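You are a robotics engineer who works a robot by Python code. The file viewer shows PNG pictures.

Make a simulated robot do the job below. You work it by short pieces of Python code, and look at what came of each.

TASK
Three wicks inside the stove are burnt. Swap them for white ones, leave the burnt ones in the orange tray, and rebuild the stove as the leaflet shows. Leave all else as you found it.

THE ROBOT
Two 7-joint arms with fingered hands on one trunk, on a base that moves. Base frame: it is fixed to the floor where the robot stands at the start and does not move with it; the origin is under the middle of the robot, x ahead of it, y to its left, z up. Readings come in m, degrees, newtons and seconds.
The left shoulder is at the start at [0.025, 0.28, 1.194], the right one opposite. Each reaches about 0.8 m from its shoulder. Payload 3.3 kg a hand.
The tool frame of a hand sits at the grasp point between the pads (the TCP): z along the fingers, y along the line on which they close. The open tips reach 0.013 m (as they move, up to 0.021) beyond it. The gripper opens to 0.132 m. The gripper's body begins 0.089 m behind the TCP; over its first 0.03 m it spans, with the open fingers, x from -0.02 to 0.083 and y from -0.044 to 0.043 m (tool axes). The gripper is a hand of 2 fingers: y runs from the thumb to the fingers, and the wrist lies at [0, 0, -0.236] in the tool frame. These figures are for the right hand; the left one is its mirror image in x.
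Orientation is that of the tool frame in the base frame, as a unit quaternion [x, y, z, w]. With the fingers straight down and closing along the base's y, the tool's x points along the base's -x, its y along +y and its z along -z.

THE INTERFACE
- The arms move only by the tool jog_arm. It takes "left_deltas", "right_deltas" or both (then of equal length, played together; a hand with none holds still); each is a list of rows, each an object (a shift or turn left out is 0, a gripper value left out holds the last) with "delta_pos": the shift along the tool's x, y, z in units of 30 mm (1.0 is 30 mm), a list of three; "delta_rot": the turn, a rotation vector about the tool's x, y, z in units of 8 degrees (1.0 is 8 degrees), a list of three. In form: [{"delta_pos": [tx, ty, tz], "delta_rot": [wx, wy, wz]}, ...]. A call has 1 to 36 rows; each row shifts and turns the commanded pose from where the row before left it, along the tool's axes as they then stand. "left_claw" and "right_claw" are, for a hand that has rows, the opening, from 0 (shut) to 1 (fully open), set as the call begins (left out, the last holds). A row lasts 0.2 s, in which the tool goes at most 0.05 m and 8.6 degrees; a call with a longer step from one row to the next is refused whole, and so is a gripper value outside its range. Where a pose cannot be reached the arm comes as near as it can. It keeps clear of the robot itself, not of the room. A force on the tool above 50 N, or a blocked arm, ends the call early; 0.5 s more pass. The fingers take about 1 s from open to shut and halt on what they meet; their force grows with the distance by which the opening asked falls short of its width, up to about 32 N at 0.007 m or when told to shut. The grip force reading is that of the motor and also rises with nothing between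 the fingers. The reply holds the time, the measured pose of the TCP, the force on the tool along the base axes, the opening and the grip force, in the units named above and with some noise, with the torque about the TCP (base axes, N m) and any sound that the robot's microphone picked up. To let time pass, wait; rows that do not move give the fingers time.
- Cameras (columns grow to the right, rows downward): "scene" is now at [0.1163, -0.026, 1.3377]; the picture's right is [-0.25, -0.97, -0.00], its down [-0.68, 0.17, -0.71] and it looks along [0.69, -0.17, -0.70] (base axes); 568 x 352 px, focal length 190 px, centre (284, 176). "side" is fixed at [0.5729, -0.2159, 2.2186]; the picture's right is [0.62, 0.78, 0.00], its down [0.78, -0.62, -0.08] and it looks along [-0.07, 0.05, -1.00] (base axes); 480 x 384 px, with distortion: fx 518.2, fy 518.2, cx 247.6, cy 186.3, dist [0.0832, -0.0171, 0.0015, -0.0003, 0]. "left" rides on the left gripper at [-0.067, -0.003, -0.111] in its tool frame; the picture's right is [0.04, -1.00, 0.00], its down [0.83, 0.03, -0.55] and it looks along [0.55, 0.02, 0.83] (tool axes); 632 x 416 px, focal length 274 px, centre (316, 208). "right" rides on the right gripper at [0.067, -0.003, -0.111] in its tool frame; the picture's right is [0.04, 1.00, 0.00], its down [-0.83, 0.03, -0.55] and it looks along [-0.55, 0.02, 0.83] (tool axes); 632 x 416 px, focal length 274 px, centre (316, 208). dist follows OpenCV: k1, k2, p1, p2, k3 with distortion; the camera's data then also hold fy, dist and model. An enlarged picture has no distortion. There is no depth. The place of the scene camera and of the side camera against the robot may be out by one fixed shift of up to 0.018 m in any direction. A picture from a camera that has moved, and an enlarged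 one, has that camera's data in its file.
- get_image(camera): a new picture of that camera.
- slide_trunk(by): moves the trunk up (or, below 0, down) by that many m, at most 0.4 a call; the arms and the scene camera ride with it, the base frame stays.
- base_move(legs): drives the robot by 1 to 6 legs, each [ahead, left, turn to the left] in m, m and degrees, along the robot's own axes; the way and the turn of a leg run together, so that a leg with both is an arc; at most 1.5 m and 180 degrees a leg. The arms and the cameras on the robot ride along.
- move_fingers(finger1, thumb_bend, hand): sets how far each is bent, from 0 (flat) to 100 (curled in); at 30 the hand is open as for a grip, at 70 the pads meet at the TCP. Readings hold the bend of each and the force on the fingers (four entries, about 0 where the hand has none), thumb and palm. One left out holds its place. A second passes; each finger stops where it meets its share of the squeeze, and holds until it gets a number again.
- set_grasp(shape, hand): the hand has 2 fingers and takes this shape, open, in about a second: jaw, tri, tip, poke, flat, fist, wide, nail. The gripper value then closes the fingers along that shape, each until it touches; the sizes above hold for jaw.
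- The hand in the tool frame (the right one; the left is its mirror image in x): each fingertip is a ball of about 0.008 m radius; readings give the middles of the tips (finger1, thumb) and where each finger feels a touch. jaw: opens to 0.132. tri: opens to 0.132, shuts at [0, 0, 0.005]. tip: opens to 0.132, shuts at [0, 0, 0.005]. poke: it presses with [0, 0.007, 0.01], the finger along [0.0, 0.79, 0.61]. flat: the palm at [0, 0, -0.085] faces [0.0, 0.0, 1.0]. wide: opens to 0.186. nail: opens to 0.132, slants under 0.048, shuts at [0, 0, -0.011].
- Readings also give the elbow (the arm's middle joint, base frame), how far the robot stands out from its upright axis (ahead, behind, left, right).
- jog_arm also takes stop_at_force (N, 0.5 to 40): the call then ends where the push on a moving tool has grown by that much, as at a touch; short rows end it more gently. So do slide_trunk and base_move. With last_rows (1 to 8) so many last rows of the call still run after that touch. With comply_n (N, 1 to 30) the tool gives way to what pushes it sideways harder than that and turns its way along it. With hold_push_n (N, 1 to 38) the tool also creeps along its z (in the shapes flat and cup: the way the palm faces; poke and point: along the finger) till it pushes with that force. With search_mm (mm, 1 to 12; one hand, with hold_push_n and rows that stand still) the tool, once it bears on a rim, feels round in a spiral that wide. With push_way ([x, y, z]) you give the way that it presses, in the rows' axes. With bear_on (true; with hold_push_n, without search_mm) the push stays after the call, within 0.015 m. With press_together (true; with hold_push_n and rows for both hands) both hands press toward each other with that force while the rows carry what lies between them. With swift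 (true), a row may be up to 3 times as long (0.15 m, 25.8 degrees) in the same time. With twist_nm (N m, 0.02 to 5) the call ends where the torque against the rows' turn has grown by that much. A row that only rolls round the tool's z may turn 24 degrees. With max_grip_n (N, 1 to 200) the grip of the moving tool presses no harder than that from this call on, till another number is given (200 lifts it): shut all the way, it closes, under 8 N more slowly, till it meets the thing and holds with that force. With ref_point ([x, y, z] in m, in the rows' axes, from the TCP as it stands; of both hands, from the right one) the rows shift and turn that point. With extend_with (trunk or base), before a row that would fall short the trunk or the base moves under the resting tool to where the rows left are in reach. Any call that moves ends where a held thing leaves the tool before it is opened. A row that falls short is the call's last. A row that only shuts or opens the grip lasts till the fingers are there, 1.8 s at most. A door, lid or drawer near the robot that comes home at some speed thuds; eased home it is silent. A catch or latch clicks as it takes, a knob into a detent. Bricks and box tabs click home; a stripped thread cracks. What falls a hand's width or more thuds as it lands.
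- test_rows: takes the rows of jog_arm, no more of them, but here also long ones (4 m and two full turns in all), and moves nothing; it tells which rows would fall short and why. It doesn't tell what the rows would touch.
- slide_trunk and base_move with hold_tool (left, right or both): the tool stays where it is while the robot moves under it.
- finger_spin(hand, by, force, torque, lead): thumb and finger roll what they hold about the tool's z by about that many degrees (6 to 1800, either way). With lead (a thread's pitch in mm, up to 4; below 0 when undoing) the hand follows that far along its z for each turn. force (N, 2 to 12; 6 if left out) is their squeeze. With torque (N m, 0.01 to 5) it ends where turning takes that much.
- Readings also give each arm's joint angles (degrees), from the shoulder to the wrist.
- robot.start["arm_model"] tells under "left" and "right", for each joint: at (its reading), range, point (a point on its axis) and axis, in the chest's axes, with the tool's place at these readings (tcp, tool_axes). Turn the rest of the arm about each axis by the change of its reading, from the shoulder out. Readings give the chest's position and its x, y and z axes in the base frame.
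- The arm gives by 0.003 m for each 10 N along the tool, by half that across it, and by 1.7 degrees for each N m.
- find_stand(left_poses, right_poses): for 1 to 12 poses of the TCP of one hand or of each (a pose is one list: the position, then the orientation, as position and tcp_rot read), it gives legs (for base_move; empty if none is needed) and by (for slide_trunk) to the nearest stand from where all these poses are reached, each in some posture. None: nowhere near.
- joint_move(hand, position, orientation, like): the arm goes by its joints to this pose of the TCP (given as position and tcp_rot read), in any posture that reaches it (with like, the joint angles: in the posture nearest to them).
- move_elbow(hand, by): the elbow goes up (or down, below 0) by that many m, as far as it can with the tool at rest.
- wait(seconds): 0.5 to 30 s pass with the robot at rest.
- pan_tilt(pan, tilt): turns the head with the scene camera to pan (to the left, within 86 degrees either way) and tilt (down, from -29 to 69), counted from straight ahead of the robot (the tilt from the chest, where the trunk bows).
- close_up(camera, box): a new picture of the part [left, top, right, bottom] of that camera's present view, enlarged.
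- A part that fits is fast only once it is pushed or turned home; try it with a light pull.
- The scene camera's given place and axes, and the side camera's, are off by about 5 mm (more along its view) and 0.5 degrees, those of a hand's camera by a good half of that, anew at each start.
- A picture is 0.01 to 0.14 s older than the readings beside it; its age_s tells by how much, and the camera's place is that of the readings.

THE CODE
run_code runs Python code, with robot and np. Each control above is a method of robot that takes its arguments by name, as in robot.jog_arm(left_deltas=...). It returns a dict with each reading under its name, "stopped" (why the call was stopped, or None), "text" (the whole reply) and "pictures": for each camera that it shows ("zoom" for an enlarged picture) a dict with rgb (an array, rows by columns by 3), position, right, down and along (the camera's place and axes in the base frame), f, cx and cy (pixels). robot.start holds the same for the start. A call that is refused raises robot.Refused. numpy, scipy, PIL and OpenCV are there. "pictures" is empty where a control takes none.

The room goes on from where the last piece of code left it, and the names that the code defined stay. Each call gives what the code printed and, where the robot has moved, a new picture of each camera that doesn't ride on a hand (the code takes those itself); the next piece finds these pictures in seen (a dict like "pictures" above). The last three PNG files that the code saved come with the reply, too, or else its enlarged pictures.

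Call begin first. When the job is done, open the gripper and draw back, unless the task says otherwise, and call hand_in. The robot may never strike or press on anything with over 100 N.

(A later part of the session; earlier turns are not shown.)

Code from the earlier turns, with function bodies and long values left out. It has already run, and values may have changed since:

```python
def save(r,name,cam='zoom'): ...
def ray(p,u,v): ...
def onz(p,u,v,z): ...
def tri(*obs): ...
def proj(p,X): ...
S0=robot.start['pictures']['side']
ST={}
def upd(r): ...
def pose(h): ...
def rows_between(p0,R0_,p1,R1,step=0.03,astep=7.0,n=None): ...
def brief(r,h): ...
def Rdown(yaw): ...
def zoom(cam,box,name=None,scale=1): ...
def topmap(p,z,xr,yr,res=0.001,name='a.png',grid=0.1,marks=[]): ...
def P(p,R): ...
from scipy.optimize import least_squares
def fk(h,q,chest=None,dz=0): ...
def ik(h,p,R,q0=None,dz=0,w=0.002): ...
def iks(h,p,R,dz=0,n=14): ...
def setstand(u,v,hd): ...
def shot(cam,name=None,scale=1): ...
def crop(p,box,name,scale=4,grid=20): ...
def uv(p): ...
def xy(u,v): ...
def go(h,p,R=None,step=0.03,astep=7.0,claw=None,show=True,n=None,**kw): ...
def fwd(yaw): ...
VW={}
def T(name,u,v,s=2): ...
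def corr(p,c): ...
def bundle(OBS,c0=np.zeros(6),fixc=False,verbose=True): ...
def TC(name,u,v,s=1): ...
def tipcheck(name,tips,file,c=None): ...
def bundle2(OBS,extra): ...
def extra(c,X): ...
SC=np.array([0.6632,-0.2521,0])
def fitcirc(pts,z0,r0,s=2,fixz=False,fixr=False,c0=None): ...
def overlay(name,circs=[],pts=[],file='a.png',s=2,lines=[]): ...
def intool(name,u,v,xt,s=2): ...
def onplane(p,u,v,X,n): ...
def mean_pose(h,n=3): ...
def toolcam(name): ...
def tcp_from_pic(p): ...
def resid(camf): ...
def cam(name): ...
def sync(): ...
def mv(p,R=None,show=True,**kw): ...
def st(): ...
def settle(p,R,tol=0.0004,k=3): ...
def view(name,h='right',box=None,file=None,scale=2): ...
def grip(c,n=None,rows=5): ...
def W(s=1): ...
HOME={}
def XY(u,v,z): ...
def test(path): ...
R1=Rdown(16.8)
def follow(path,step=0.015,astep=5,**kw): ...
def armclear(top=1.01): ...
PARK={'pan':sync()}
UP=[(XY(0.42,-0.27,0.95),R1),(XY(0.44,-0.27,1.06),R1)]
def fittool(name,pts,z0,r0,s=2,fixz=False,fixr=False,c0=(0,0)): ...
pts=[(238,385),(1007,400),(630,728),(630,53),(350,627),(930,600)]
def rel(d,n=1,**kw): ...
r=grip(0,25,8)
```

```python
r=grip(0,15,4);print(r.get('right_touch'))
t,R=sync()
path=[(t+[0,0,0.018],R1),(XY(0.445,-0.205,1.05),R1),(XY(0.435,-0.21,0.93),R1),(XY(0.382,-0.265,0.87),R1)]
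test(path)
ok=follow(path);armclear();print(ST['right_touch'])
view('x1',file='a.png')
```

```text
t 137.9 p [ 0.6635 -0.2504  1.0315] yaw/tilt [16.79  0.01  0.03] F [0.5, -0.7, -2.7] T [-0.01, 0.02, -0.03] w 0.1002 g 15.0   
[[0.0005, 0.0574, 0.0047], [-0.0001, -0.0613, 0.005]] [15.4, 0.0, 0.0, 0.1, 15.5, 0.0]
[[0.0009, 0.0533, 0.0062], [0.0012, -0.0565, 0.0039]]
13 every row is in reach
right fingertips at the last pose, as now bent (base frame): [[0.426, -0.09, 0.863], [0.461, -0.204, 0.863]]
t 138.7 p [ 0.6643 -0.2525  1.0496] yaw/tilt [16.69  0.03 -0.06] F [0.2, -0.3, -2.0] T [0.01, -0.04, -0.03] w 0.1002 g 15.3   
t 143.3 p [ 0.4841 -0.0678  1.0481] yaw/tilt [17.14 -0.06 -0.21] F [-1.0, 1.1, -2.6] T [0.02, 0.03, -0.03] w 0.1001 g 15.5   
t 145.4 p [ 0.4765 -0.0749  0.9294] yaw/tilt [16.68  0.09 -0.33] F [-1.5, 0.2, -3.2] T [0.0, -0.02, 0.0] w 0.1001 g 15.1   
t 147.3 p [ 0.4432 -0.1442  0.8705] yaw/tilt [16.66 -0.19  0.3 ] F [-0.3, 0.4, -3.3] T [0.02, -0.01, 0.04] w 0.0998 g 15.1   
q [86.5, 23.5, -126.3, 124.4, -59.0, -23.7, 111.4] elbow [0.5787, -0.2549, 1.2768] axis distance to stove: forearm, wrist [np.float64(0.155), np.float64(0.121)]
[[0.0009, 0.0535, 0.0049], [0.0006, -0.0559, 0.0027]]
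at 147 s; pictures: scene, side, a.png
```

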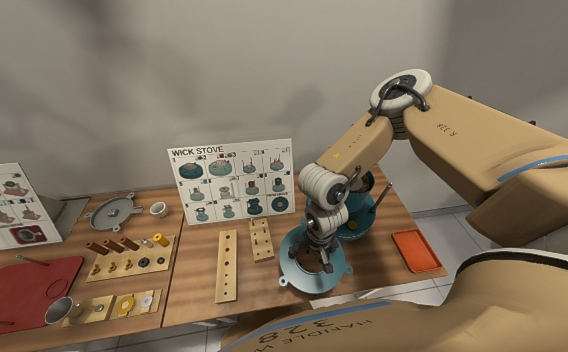

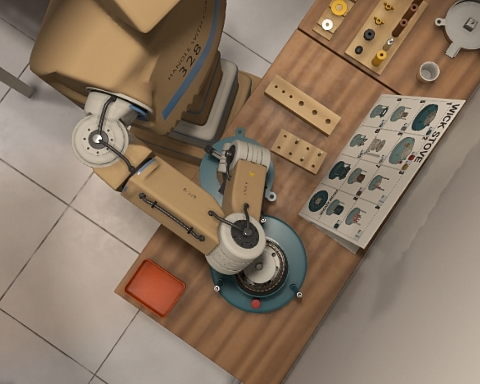

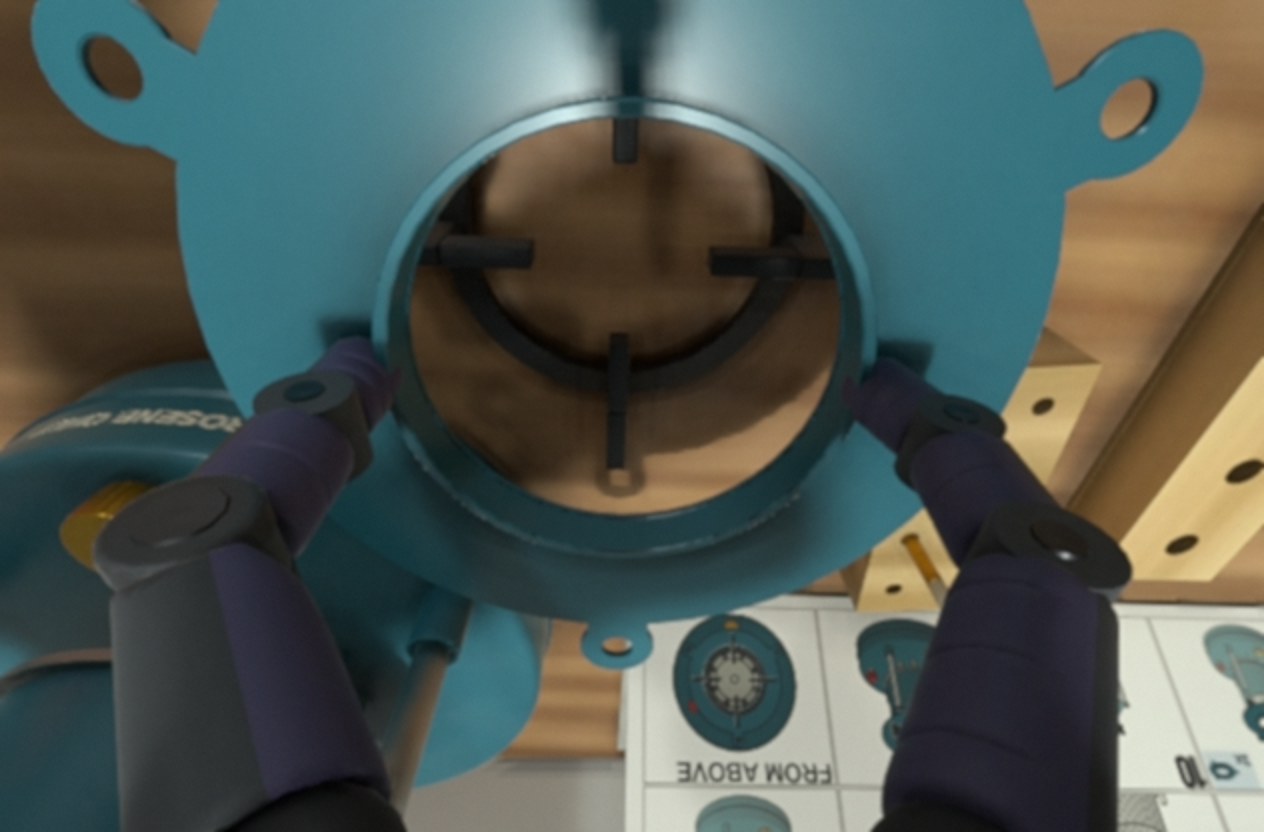

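```python
PP=np.array([0.4395,-0.1505,0])
r=mv(PP+[0,0,0.825],R1,step=0.012)
r=mv(PP+[0,0,0.804],R1,step=0.003,stop_at_force=4)
W(0.5);print(ST.get('right_touch'))
view('x1',file='a.png')
```

```text
t 148.5 p [ 0.4379 -0.1522  0.8224] yaw/tilt [17.14  0.09  0.17] F [0.2, -0.3, -2.7] T [0.0, -0.03, 0.03] w 0.0998 g 14.8   
t 150.4 p [ 0.4391 -0.1488  0.812 ] yaw/tilt [16.71  0.12  0.33] F [0.0, -1.3, -2.1] T [0.07, 0.03, 0.03] w 0.099 g 14.7 STOP stopped in row 7 (right hand): the force on the tool changed by as much as was asked; the commanded pose now lies on the row's line, as far along as the tool got  
t 150.9 p [ 0.439  -0.1488  0.812 ] yaw/tilt [16.69  0.12  0.33] F [0.3, 0.2, -1.5] T [0.06, 0.01, 0.03] w 0.0991 g 14.7   
[[0.0006, 0.0528, 0.0051], [-0.0001, -0.0569, 0.0028]]
at 151 s; pictures: scene, side, a.png
```

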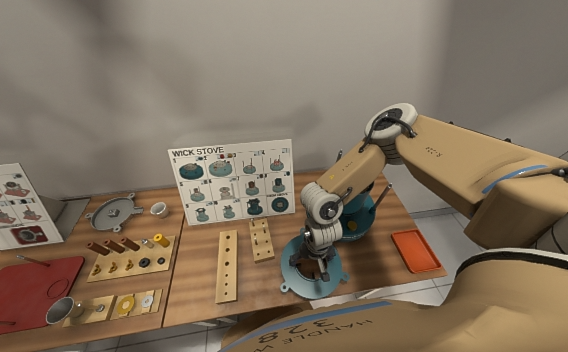

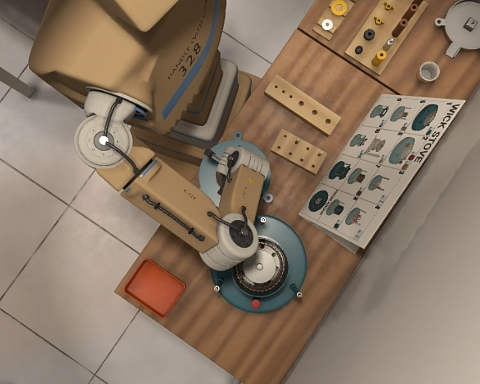

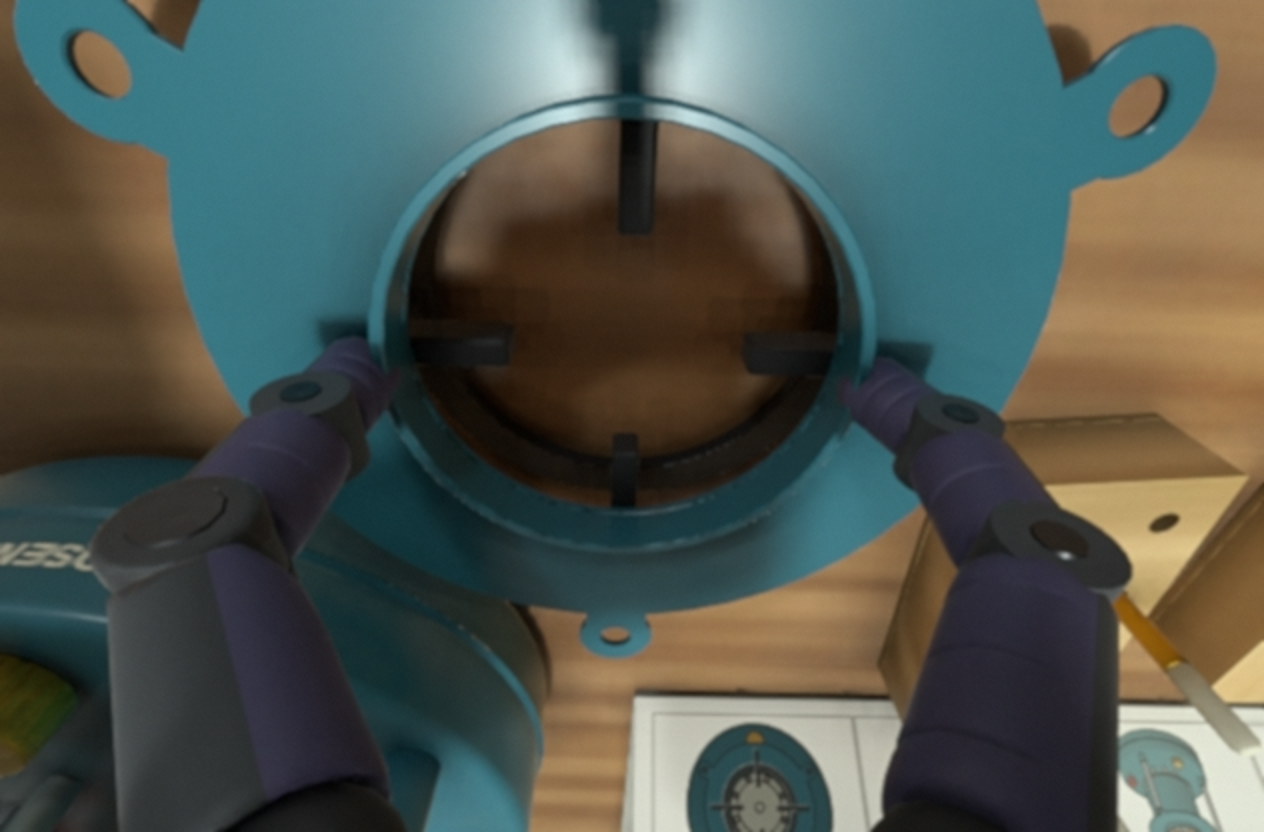

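```python
rel([0,0,-0.001])
grip(1.0,None,5)
PARK['plate']=sync();view('plate_p')
t,R=sync()
mv(t+[0,0,0.05],R1,step=0.01)
view('plate_p2',file='a.png')
follow(UP,step=0.03)
mv(SC+[0,0,1.06]-0.02*fwd(17),R1)
W(0.5)
view('ca0',box=[130,0,502,275],file='b.png')
zoom('side',[205,205,315,315],'c.png',2)
```

```text
t 151.3 p [ 0.4392 -0.1489  0.8118] yaw/tilt [16.7   0.14  0.36] F [-0.7, 0.0, 0.3] T [0.02, 0.03, -0.01] w 0.0991 g 14.9   
t 153.3 p [ 0.4391 -0.1486  0.8096] yaw/tilt [16.59  0.18  0.12] F [0.0, 0.3, -0.1] T [0.0, -0.02, -0.02] w 0.1302 g 0.1   
[[0.0006, 0.0736, 0.0048], [0.0001, -0.074, 0.0037]] [0.0, 0.0, 0.0, 0.0, 0.3, 0.1]
t 154.9 p [ 0.4386 -0.1487  0.8604] yaw/tilt [16.84 -0.06 -0.04] F [0.5, -0.1, -0.5] T [0.01, 0.01, 0.0] w 0.1309 g 0.0   
t 156.3 p [ 0.4806 -0.1376  0.95  ] yaw/tilt [16.88 -0.15 -0.07] F [0.3, 0.3, -0.1] T [-0.02, 0.0, 0.01] w 0.1309 g 0.0   
t 157.5 p [ 0.4983 -0.1334  1.0589] yaw/tilt [16.93 -0.19  0.03] F [-0.2, 0.0, -0.2] T [0.01, -0.02, 0.0] w 0.1309 g 0.0   
t 159.9 p [ 0.6451 -0.2577  1.0599] yaw/tilt [16.46  0.25 -0.17] F [0.1, 0.0, 0.2] T [-0.01, -0.01, 0.0] w 0.1309 g 0.1   
t 160.4 p [ 0.6453 -0.2576  1.0601] yaw/tilt [16.49  0.23 -0.17] F [-0.1, -0.3, -0.5] T [-0.03, 0.01, 0.0] w 0.1309 g 0.0
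at 160 s; pictures: scene, side, a.png, b.png, c.png
```

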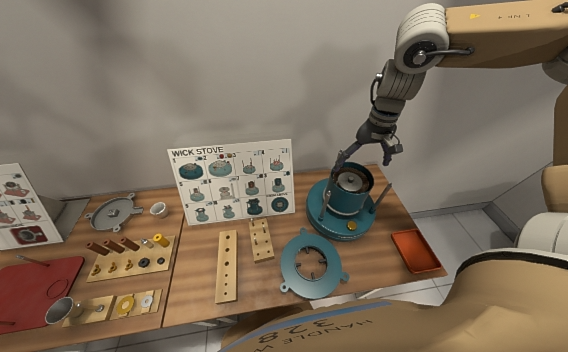

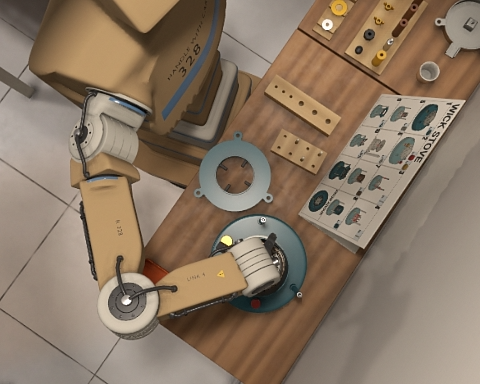

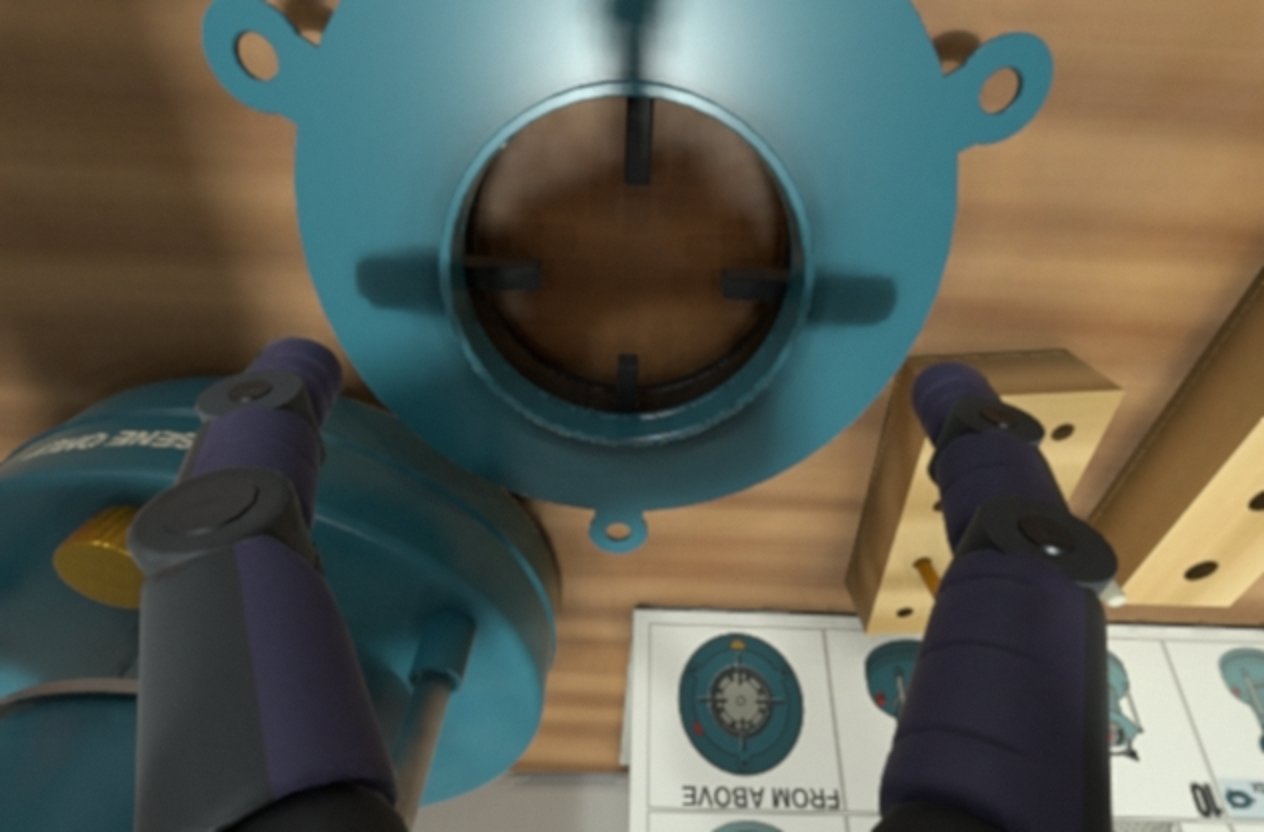

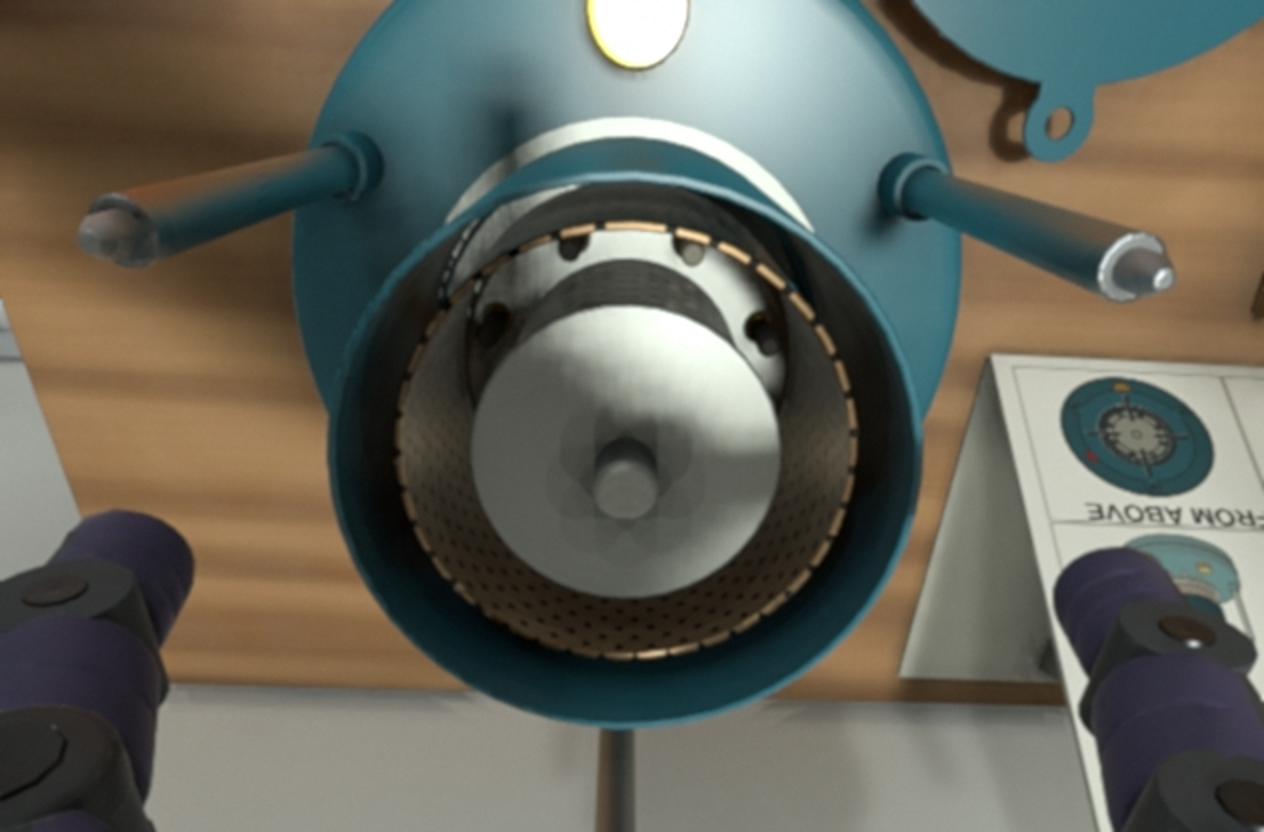

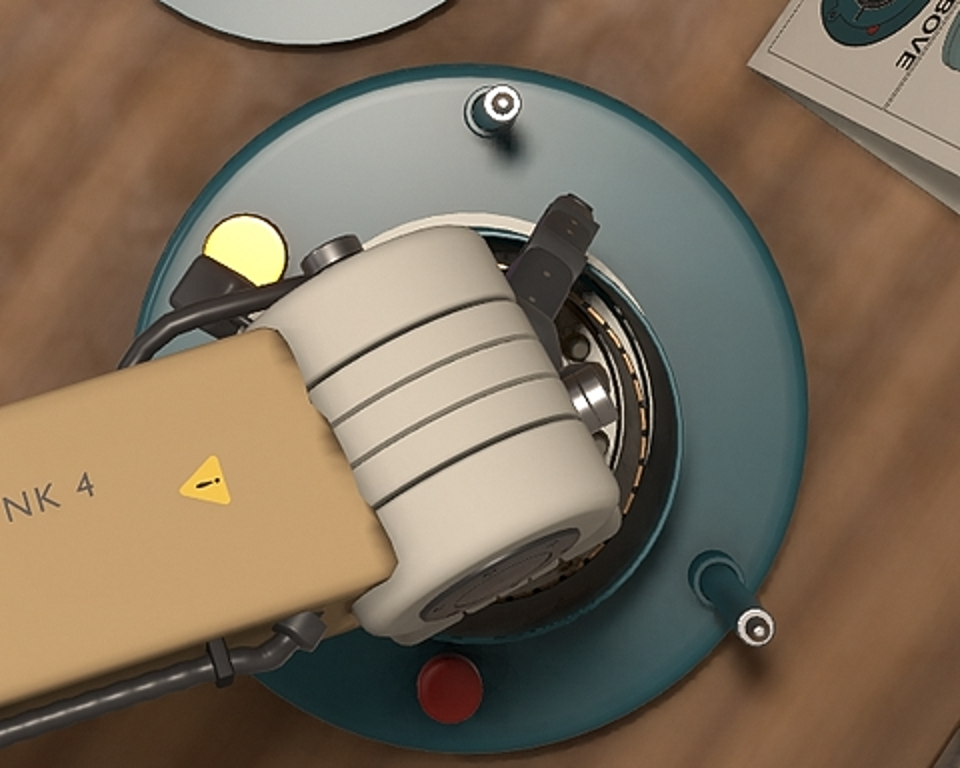

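```python
mv(SC+[0,0,1.06]-0.10*fwd(77),Rdown(77))
W(0.5)
view('ca1',box=[130,30,502,305],file='a.png')
```

```text
t 162.6 p [ 0.6406 -0.3476  1.0605] yaw/tilt [77.24  0.11  0.28] F [0.8, -0.9, 1.1] T [0.0, 0.04, 0.01] w 0.1309 g 0.0   
t 163.1 p [ 0.6402 -0.3499  1.0614] yaw/tilt [77.2   0.07  0.38] F [-0.6, 0.3, 0.1] T [-0.02, 0.03, -0.03] w 0.1309 g 0.0
at 163 s; pictures: scene, side, a.png
```

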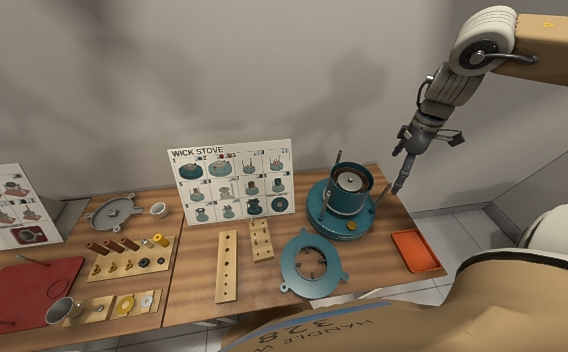

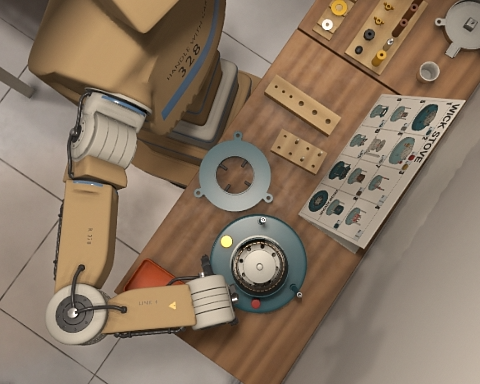

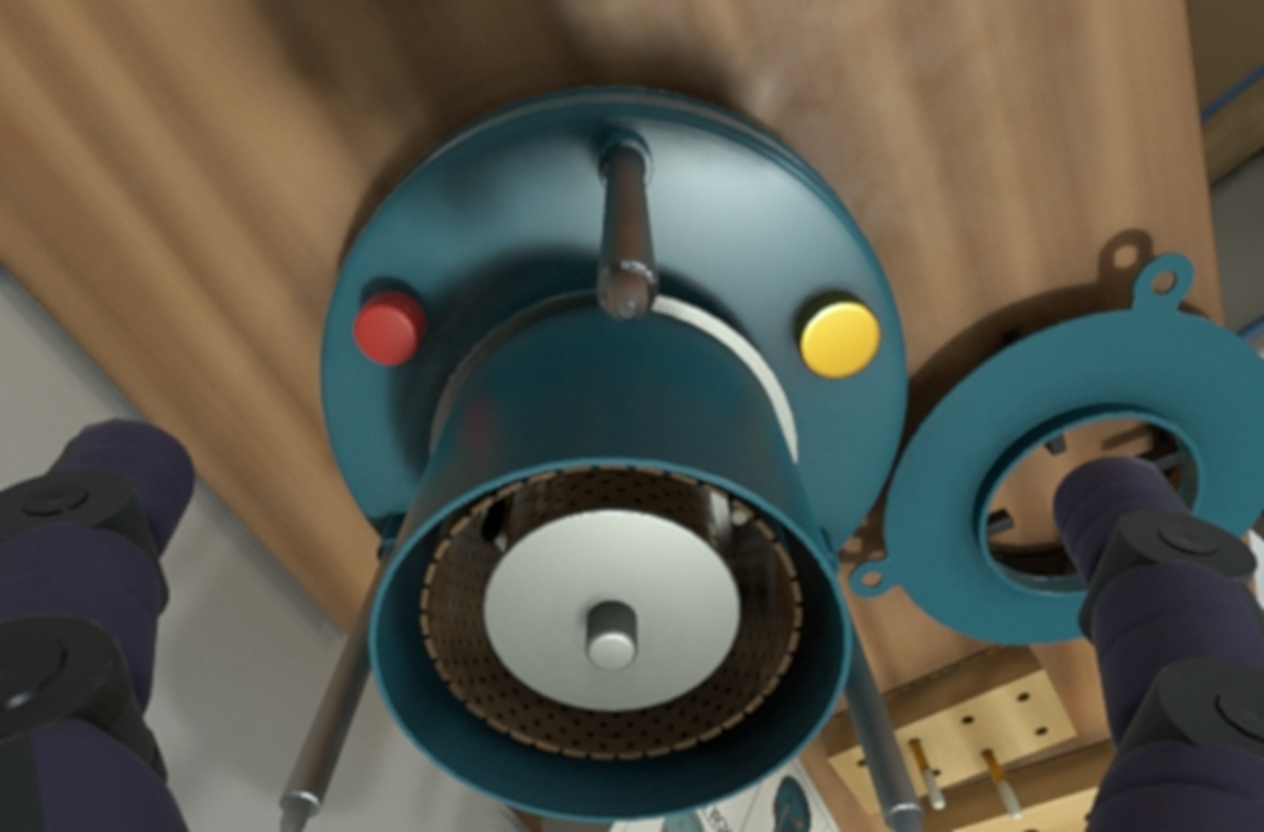

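```python
cas=fitcirc({'ca0':[(328,460),(922,460),(622,729),(625,172),(420,655),(835,650)],'ca1':[(369,640),(852,640),(610,821),(612,458)]},0.985,0.067)
osl=fitcirc({'ca0':[(396,440),(858,440),(625,660),(628,221)],'ca1':[(420,612),(803,612),(612,759)]},0.97,0.056)
dish=fitcirc({'ca0':[(630,117),(446,220),(810,225),(520,148),(740,150)],'ca1':[(432,440),(797,440),(700,312),(530,313)]},0.86,0.072,c0=SC)
base=fitcirc({'ca0':[(293,250),(961,250)],'ca1':[(321,370),(907,370),(620,95)]},0.82,0.13)
overlay('ca1',[cas,osl,dish,base],file='a.png');
```

```text
circle c [ 0.6631 -0.2525] z 0.9875 r 0.0686 rms mm 0.44
circle c [ 0.6628 -0.252 ] z 0.9697 r 0.0578 rms mm 0.41
circle c [ 0.6625 -0.2525] z 0.8728 r 0.0733 rms mm 0.35
circle c [ 0.6625 -0.2527] z 0.8211 r 0.1310 rms mm 0.21
at 163 s; pictures: a.png
```

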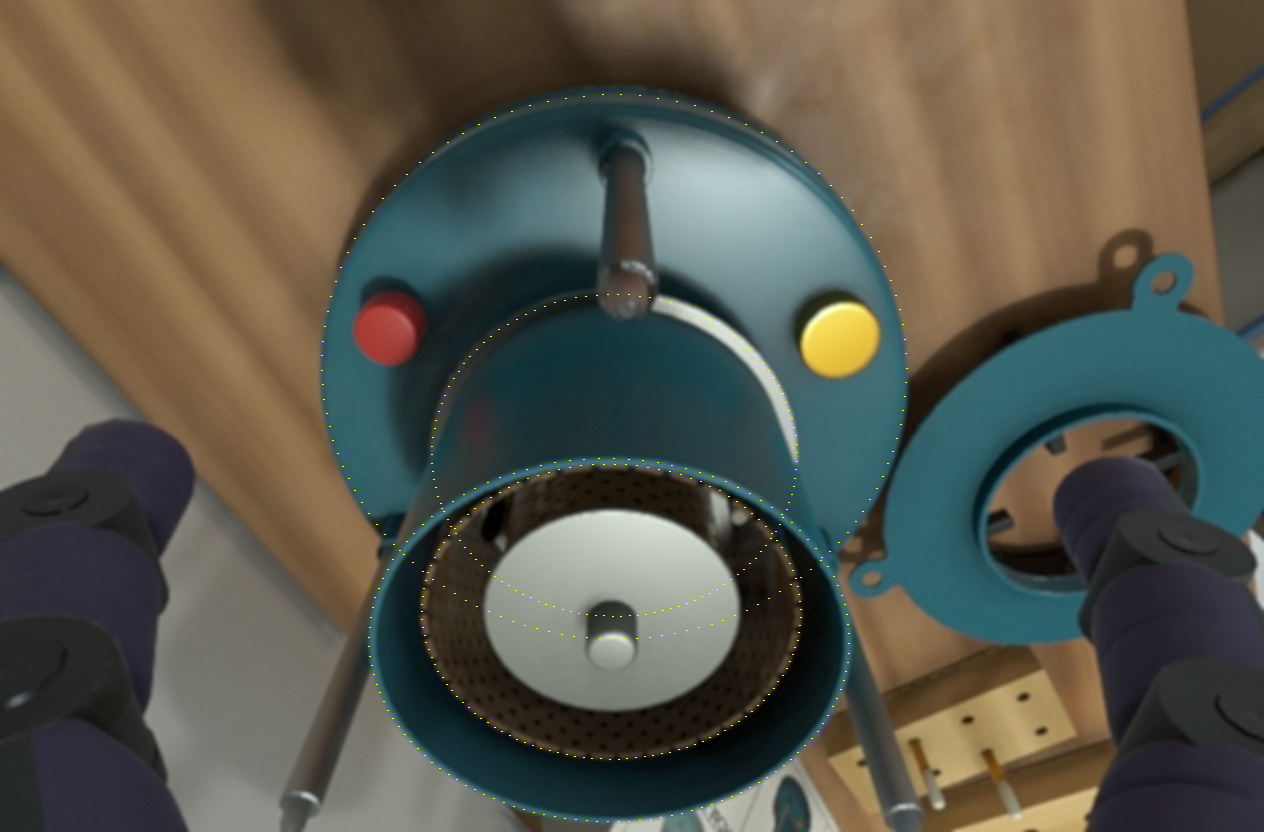

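```python
for nm,u,v,yaw in [('C1',0.51,-0.648,107),('C2',0.645,-0.635,107),('C2',0.645,-0.635,60),('FR',0.35,-0.49,17),('FR',0.35,-0.49,60),('mid',0.53,-0.21,17),('FL',0.34,-0.09,40),('back',0.67,-0.28,17)]:
    for z in (0.78,0.87,1.0,1.125):
        q,e,mg=ik('right',XY(u,v,z),Rdown(yaw),q0=[100,50,-120,90,-66,5,30]);print(nm,yaw,z,np.round(q),round(e,4),round(mg))
print('open',intool('plate_p2',992,417,0.01),intool('plate_p2',1043,533,0.0125),intool('plate_p2',250,392,0.01),intool('plate_p2',196,508,0.0125))
topmap(seen['side'],0.7625,[0.25,1.0],[-0.7,0.2],name='a.png',marks=[[*xy(0.51,-0.648),0.0686],[*xy(0.645,-0.635),0.058],[*xy(0.35,-0.49),0.058],[*xy(0.53,-0.205),0.04],[*xy(0.34,-0.09),0.04]]);
```

```text
C1 107 0.78 [ 43.  66. -83.  54. -49.   6. -85.] 0.0 35
C1 107 0.87 [ 64.  80. -95.  74. -59.   4. -79.] 0.0 25
C1 107 1.0 [ 134.   86. -140.   84.  -84.    4.  -77.] 0.0003 0
C1 107 1.125 [ 138.   69. -147.   70.  -84.   19.  -81.] 0.0743 0
C2 107 0.78 [  56.   38. -147.   10.  -12.   48.  -42.] 0.0241 0
C2 107 0.87 [  70.   40. -147.   13.  -35.   56.  -62.] 0.0027 0
C2 107 1.0 [  96.   45. -145.   24.  -68.   48.  -87.] 0.0003 2
C2 107 1.125 [ 120.   47. -147.   35.  -84.   38.  -94.] 0.0144 0
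C2 60 0.78 [  56.   38. -147.   10.  -12.   48.    5.] 0.024 0
C2 60 0.87 [  70.   40. -147.   13.  -35.   56.  -15.] 0.0027 0
C2 60 1.0 [  96.   45. -145.   24.  -68.   48.  -40.] 0.0003 2
C2 60 1.125 [ 120.   47. -147.   35.  -84.   38.  -47.] 0.0144 0
FR 17 0.78 [ 12.  74. -67. 113. -42. -34.  35.] 0.0 31
FR 17 0.87 [ 37.  85. -81. 131. -56. -30.  52.] 0.0 13
FR 17 1.0 [ 138.   85. -147.  144.  -84.   -1.   72.] 0.0269 0
FR 17 1.125 [ 166.   64. -147.  144.  -84.   36.   80.] 0.0508 0
FR 60 0.78 [ 12.  74. -67. 113. -42. -34.  -8.] 0.0 31
FR 60 0.87 [ 37.  85. -81. 131. -56. -30.   9.] 0.0 13
FR 60 1.0 [ 138.   85. -147.  144.  -84.   -1.   29.] 0.0269 0
FR 60 1.125 [ 166.   64. -147.  144.  -84.   36.   37.] 0.0508 0
mid 17 0.78 [  65.   14. -104.   59.  -61.  -11.   61.] 0.0 23
mid 17 0.87 [  83.   18. -113.   81.  -64.   -3.   79.] 0.0 20
mid 17 1.0 [ 107.   20. -119.   97.  -65.   13.   92.] 0.0 19
mid 17 1.125 [ 128.   18. -122.   99.  -66.   32.   92.] 0.0 18
FL 40 0.78 [  60.   -8. -110.   75.  -67.  -25.   75.] 0.0 15
FL 40 0.87 [  81.  -10. -115.   96.  -67.  -11.   98.] 0.0 13
FL 40 1.0 [ 108.   -9. -109.  112.  -63.    8.  113.] 0.0 14
FL 40 1.125 [ 131.   -4. -102.  114.  -59.   30.  115.] 0.0 19
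back 17 0.78 [  67.    3. -147.   16.  -35.   38.   63.] 0.018 0
back 17 0.87 [  79.    4. -139.   22.  -54.   38.   51.] 0.0002 8
back 17 1.0 [  99.   15. -127.   47.  -70.   30.   50.] 0.0 14
back 17 1.125 [ 116.    9. -141.   47.  -73.   50.   49.] 0.0001 6
open [ 0.01    0.0675 -0.0203] [ 0.0125  0.0552 -0.0528] [ 0.01   -0.0688 -0.02  ] [ 0.0125 -0.0564 -0.0524]
at 163 s; pictures: a.png
```

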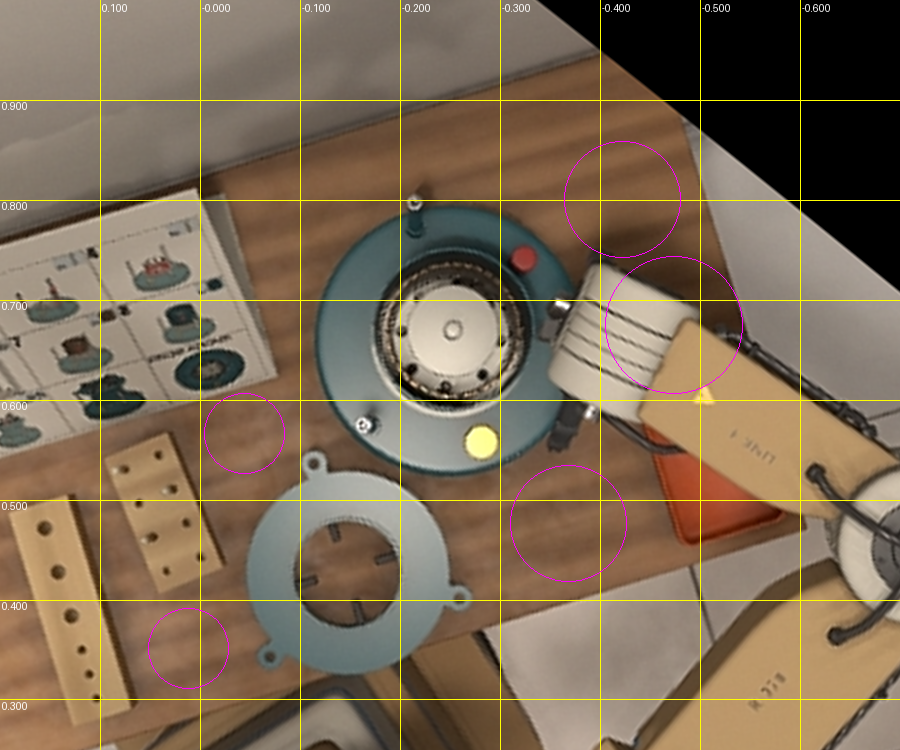

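```python
for dz in (0.1,0.15):
  print('dz',dz)
  for nm,u,v,yaw,zs in [('S',0.5626,-0.432,17,(0.96,1.125)),('SC1',0.54,-0.54,60,(1.125,)),('C1',0.52,-0.648,107,(0.87,1.0,1.125)),('SF',0.45,-0.46,17,(1.08,)),('FR',0.35,-0.49,17,(0.86,1.0,1.08))]:
    for z in zs:
        q,e,mg=ik('right',XY(u,v,z),Rdown(yaw),q0=[90,60,-110,90,-66,5,30],dz=dz);print(nm,yaw,z,np.round(q),round(e,4),round(mg))
print(uv(onz(S0,114,292,0.7625)),uv(onz(S0,243,384,0.7625)),[uv(onz(S0,*a,0.775)) for a in [(143,258),(187,286),(166,318),(124,292)]])
print(uv(onz(S0,260,267,0.9787)),uv(SC))
```

```text
dz 0.1
S 17 0.96 [  77.   53. -107.   84.  -62.   -5.   46.] 0.0 22
S 17 1.125 [ 117.   55. -128.  101.  -73.   12.   58.] 0.0 11
SC1 60 1.125 [ 127.   72. -134.   98.  -79.    9.   -5.] 0.0 5
C1 107 0.87 [ 44.  62. -85.  46. -49.   9. -88.] 0.0 35
C1 107 1.0 [  76.   80. -102.   75.  -64.    4.  -79.] 0.0 20
C1 107 1.125 [ 140.   81. -147.   81.  -84.    8.  -78.] 0.0043 0
SF 17 1.08 [ 113.   74. -126.  129.  -75.   -4.   68.] 0.0 9
FR 17 0.86 [  9.  71. -65. 108. -40. -34.  31.] 0.0 36
FR 17 1.0 [ 48.  88. -85. 137. -63. -27.  57.] 0.0 7
FR 17 1.08 [-36. 142. -32. 144.  -6. -11.  59.] 0.0116 0
dz 0.15
S 17 0.96 [  66.   49. -100.   74.  -58.   -7.   39.] 0.0 26
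S 17 1.125 [ 105.   56. -122.   98.  -70.    6.   56.] 0.0 14
SC1 60 1.125 [ 109.   73. -124.   96.  -74.    4.   -6.] 0.0 10
C1 107 0.87 [  44.   47. -108.   24.  -34.   27.  -78.] 0.0 22
C1 107 1.0 [ 60.  75. -93.  67. -57.   5. -80.] 0.0 27
C1 107 1.125 [ 110.   84. -122.   81.  -79.    4.  -78.] 0.0 5
SF 17 1.08 [  93.   74. -116.  123.  -70.  -12.   63.] 0.0 14
FR 17 0.86 [  4.  62. -61.  95. -35. -32.  21.] 0.0 49
FR 17 1.0 [ 30.  83. -77. 128. -53. -32.  48.] 0.0 16
FR 17 1.08 [-34. 109. -12. 142. -45. -24.  62.] 0.0001 2
[ 0.28  -0.718] [ 0.71  -0.717] [array([ 0.293, -0.596]), array([ 0.436, -0.59 ]), array([ 0.438, -0.691]), array([ 0.304, -0.699])]
[ 0.56  -0.425] [ 0.563 -0.432]
at 163 s; pictures: none, as the robot has not moved
```

```python
mv(SC+[0,0,1.05],R1)
r=upd(robot.slide_trunk(by=0.14));sync();st();print(ST['trunk travel left (down, up)'],ST['robot x, y, heading'])
r=upd(robot.set_grasp(shape='wide',hand='right'))
mv(SC+[0,0,1.03],R1,claw=0.85)
W(1);print(ST['right_fingertips'],ST['right_bend'])
view('ca2',file='a.png')
```

```text
t 165.4 p [ 0.6644 -0.2529  1.0487] yaw/tilt [16.74 -0.35 -0.18] F [-0.3, 0.1, 0.2] T [-0.02, 0.01, 0.02] w 0.1309 g 0.0   
t 167.6 p [ 0.6627 -0.2499  1.188 ] yaw/tilt [16.81 -0.27 -0.19] F [-0.2, 0.0, 0.5] T [0.01, 0.0, 0.02] w 0.1309 g 0.1   
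[-0.736, 0.025] [0.1244, -0.1011, 32.7]
t 170.2 p [ 0.6632 -0.2508  1.028 ] yaw/tilt [16.86 -0.    0.24] F [-0.1, -1.5, -0.7] T [-0.01, 0.03, 0.0] w 0.1568 g 0.1   
t 171.2 p [ 0.6632 -0.2508  1.0285] yaw/tilt [16.84 -0.12  0.29] F [0.4, -0.5, 0.5] T [0.02, 0.0, 0.01] w 0.1568 g 0.1   
[[0.0007, 0.0873, -0.0028], [0.0006, -0.0886, -0.0026]] [18.0, 12.0]
at 171 s; pictures: scene, side, a.png
```

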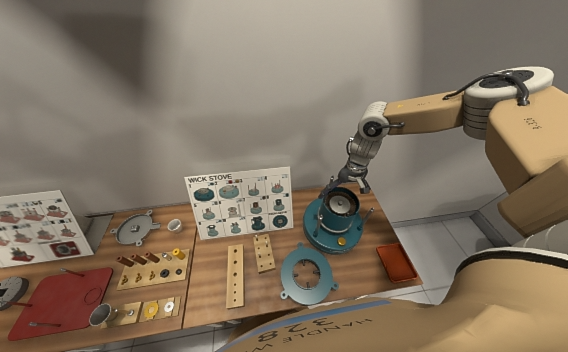

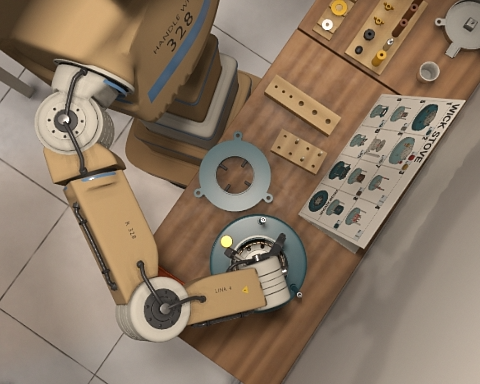

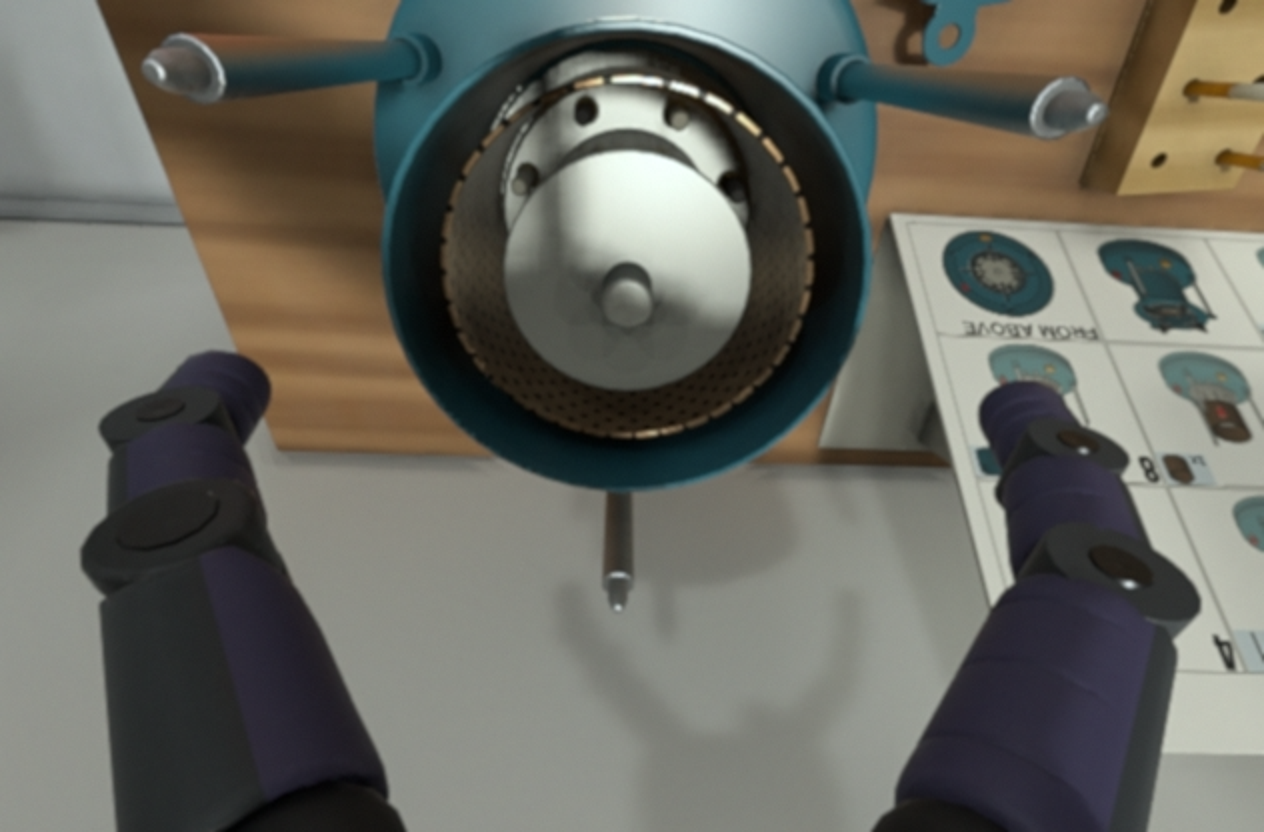

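```python
fittool('ca2',[(383,250),(873,255),(625,491),(630,23),(450,420),(800,425)],0.041,0.0686,fixr=True)
mv(SC+[0,0,0.995],R1,claw=0.93,step=0.01)
mv(SC+[0,0,0.977],R1,step=0.004,stop_at_force=4)
W(0.5)
view('ca3',file='a.png')
```

```text
tool c [ 0.0011 -0.0002  0.0433] r 0.0686 rms mm 0.40 world [ 0.6623 -0.2511  0.9852]
t 172.3 p [ 0.6629 -0.2506  0.997 ] yaw/tilt [16.87  0.17 -0.2 ] F [-0.5, 0.9, 0.1] T [0.02, 0.0, -0.03] w 0.1739 g 0.1   
t 173.8 p [ 0.6637 -0.2525  0.9769] yaw/tilt [16.81  0.16 -0.26] F [0.3, -1.2, -0.2] T [0.03, 0.0, 0.01] w 0.174 g 0.1   
t 174.3 p [ 0.6637 -0.2523  0.9771] yaw/tilt [16.83  0.11 -0.24] F [0.4, 0.4, 0.9] T [-0.02, -0.03, 0.0] w 0.174 g 0.1
at 174 s; pictures: scene, side, a.png
```

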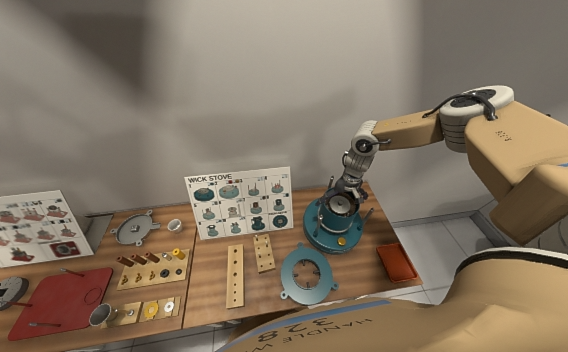

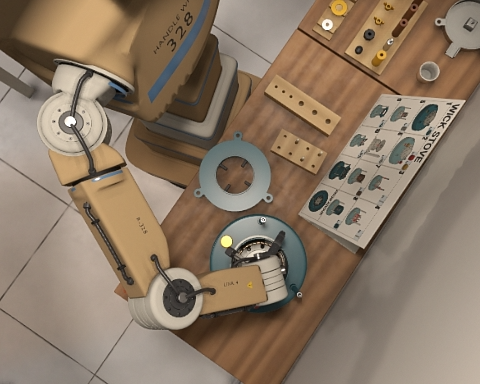

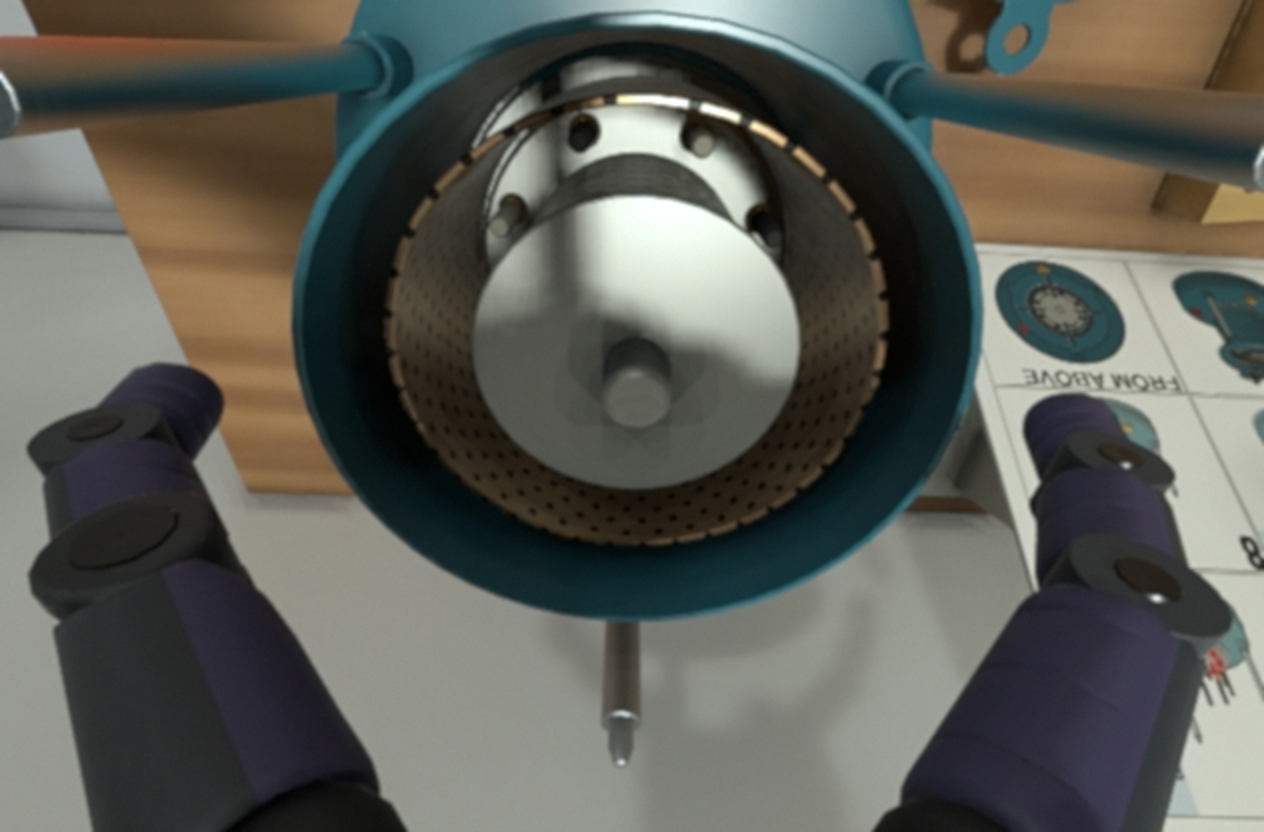

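```python
x=fittool('ca3',[(293,320),(982,320),(635,620),(635,12),(400,540),(880,535)],-0.009,0.0686,fixr=True)
print(ST['right_fingertips'])
fittool('ca3',[(474,340),(800,342),(635,489),(635,195)],0.012,0.0395,fixr=True)
```

```text
tool c [ 0.0001  0.0021 -0.0093] r 0.0686 rms mm 0.37 world [ 0.663  -0.2503  0.9864]
[[0.0003, 0.0941, -0.0082], [-0.0001, -0.0945, -0.009]]
tool c [0.     0.002  0.0133] r 0.0395 rms mm 0.13 world [ 0.6631 -0.2504  0.9638]
at 174 s; pictures: none, as the robot has not moved
```

```python
def relt(d,n=1,rot=(0,0,0),**kw):
    rows=[{'delta_pos':(np.array(d,float)/n/0.03).tolist(),'delta_rot':(np.array(rot,float)/n/8).tolist()} for i in range(n)]
    r=upd(robot.jog_arm(right_deltas=rows,**kw));sync();st();return r
relt([0,0.002,0]);W(0.5)
r=grip(0,15,8);print(r.get('right_touch'),r['right_bend'])
HOME['cas']=sync();view('cas_g',file='b.png')
rel([0,0,0.012],6,stop_at_force=12)
W(1);print(ST.get('right_touch'),ST['right_finger forces'])
view('cas_l',file='a.png')
```

```text
t 174.8 p [ 0.6628 -0.2511  0.9771] yaw/tilt [16.85  0.07 -0.25] F [-1.1, 0.6, -0.4] T [0.0, 0.01, 0.0] w 0.174 g 0.1   
t 175.3 p [ 0.6627 -0.2511  0.977 ] yaw/tilt [16.85  0.07 -0.25] F [-0.5, 0.4, -0.8] T [0.0, -0.02, 0.02] w 0.174 g 0.0   
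t 178.5 p [ 0.6639 -0.2503  0.9781] yaw/tilt [16.74  0.08 -0.33] F [-0.8, 0.4, 2.5] T [-0.27, -0.09, -0.01] w 0.1288 g 14.9   
[[-0.0002, 0.0739, 0.0038], [0.0002, -0.0784, 0.0031]] [17.2, 0.0, 0.0, 0.0, 17.4, 0.0]
[[0.0004, 0.0678, -0.0079], [-0.0004, -0.0708, -0.0069]] [30.0, 31.0]
t 180.1 p [ 0.6627 -0.2517  0.9888] yaw/tilt [16.93  0.14  0.27] F [0.2, 0.7, -2.1] T [-0.04, 0.03, 0.01] w 0.129 g 14.5   
t 181.1 p [ 0.6628 -0.2517  0.9886] yaw/tilt [16.91  0.15  0.27] F [0.8, 1.0, -2.0] T [0.02, -0.02, 0.01] w 0.1291 g 15.0   
[[0.001, 0.0678, -0.0086], [0.0008, -0.0697, -0.008]] [18.3, 0.1, 0.1, 0.0, 18.1, 0.0]
at 181 s; pictures: scene, side, b.png, a.png
```

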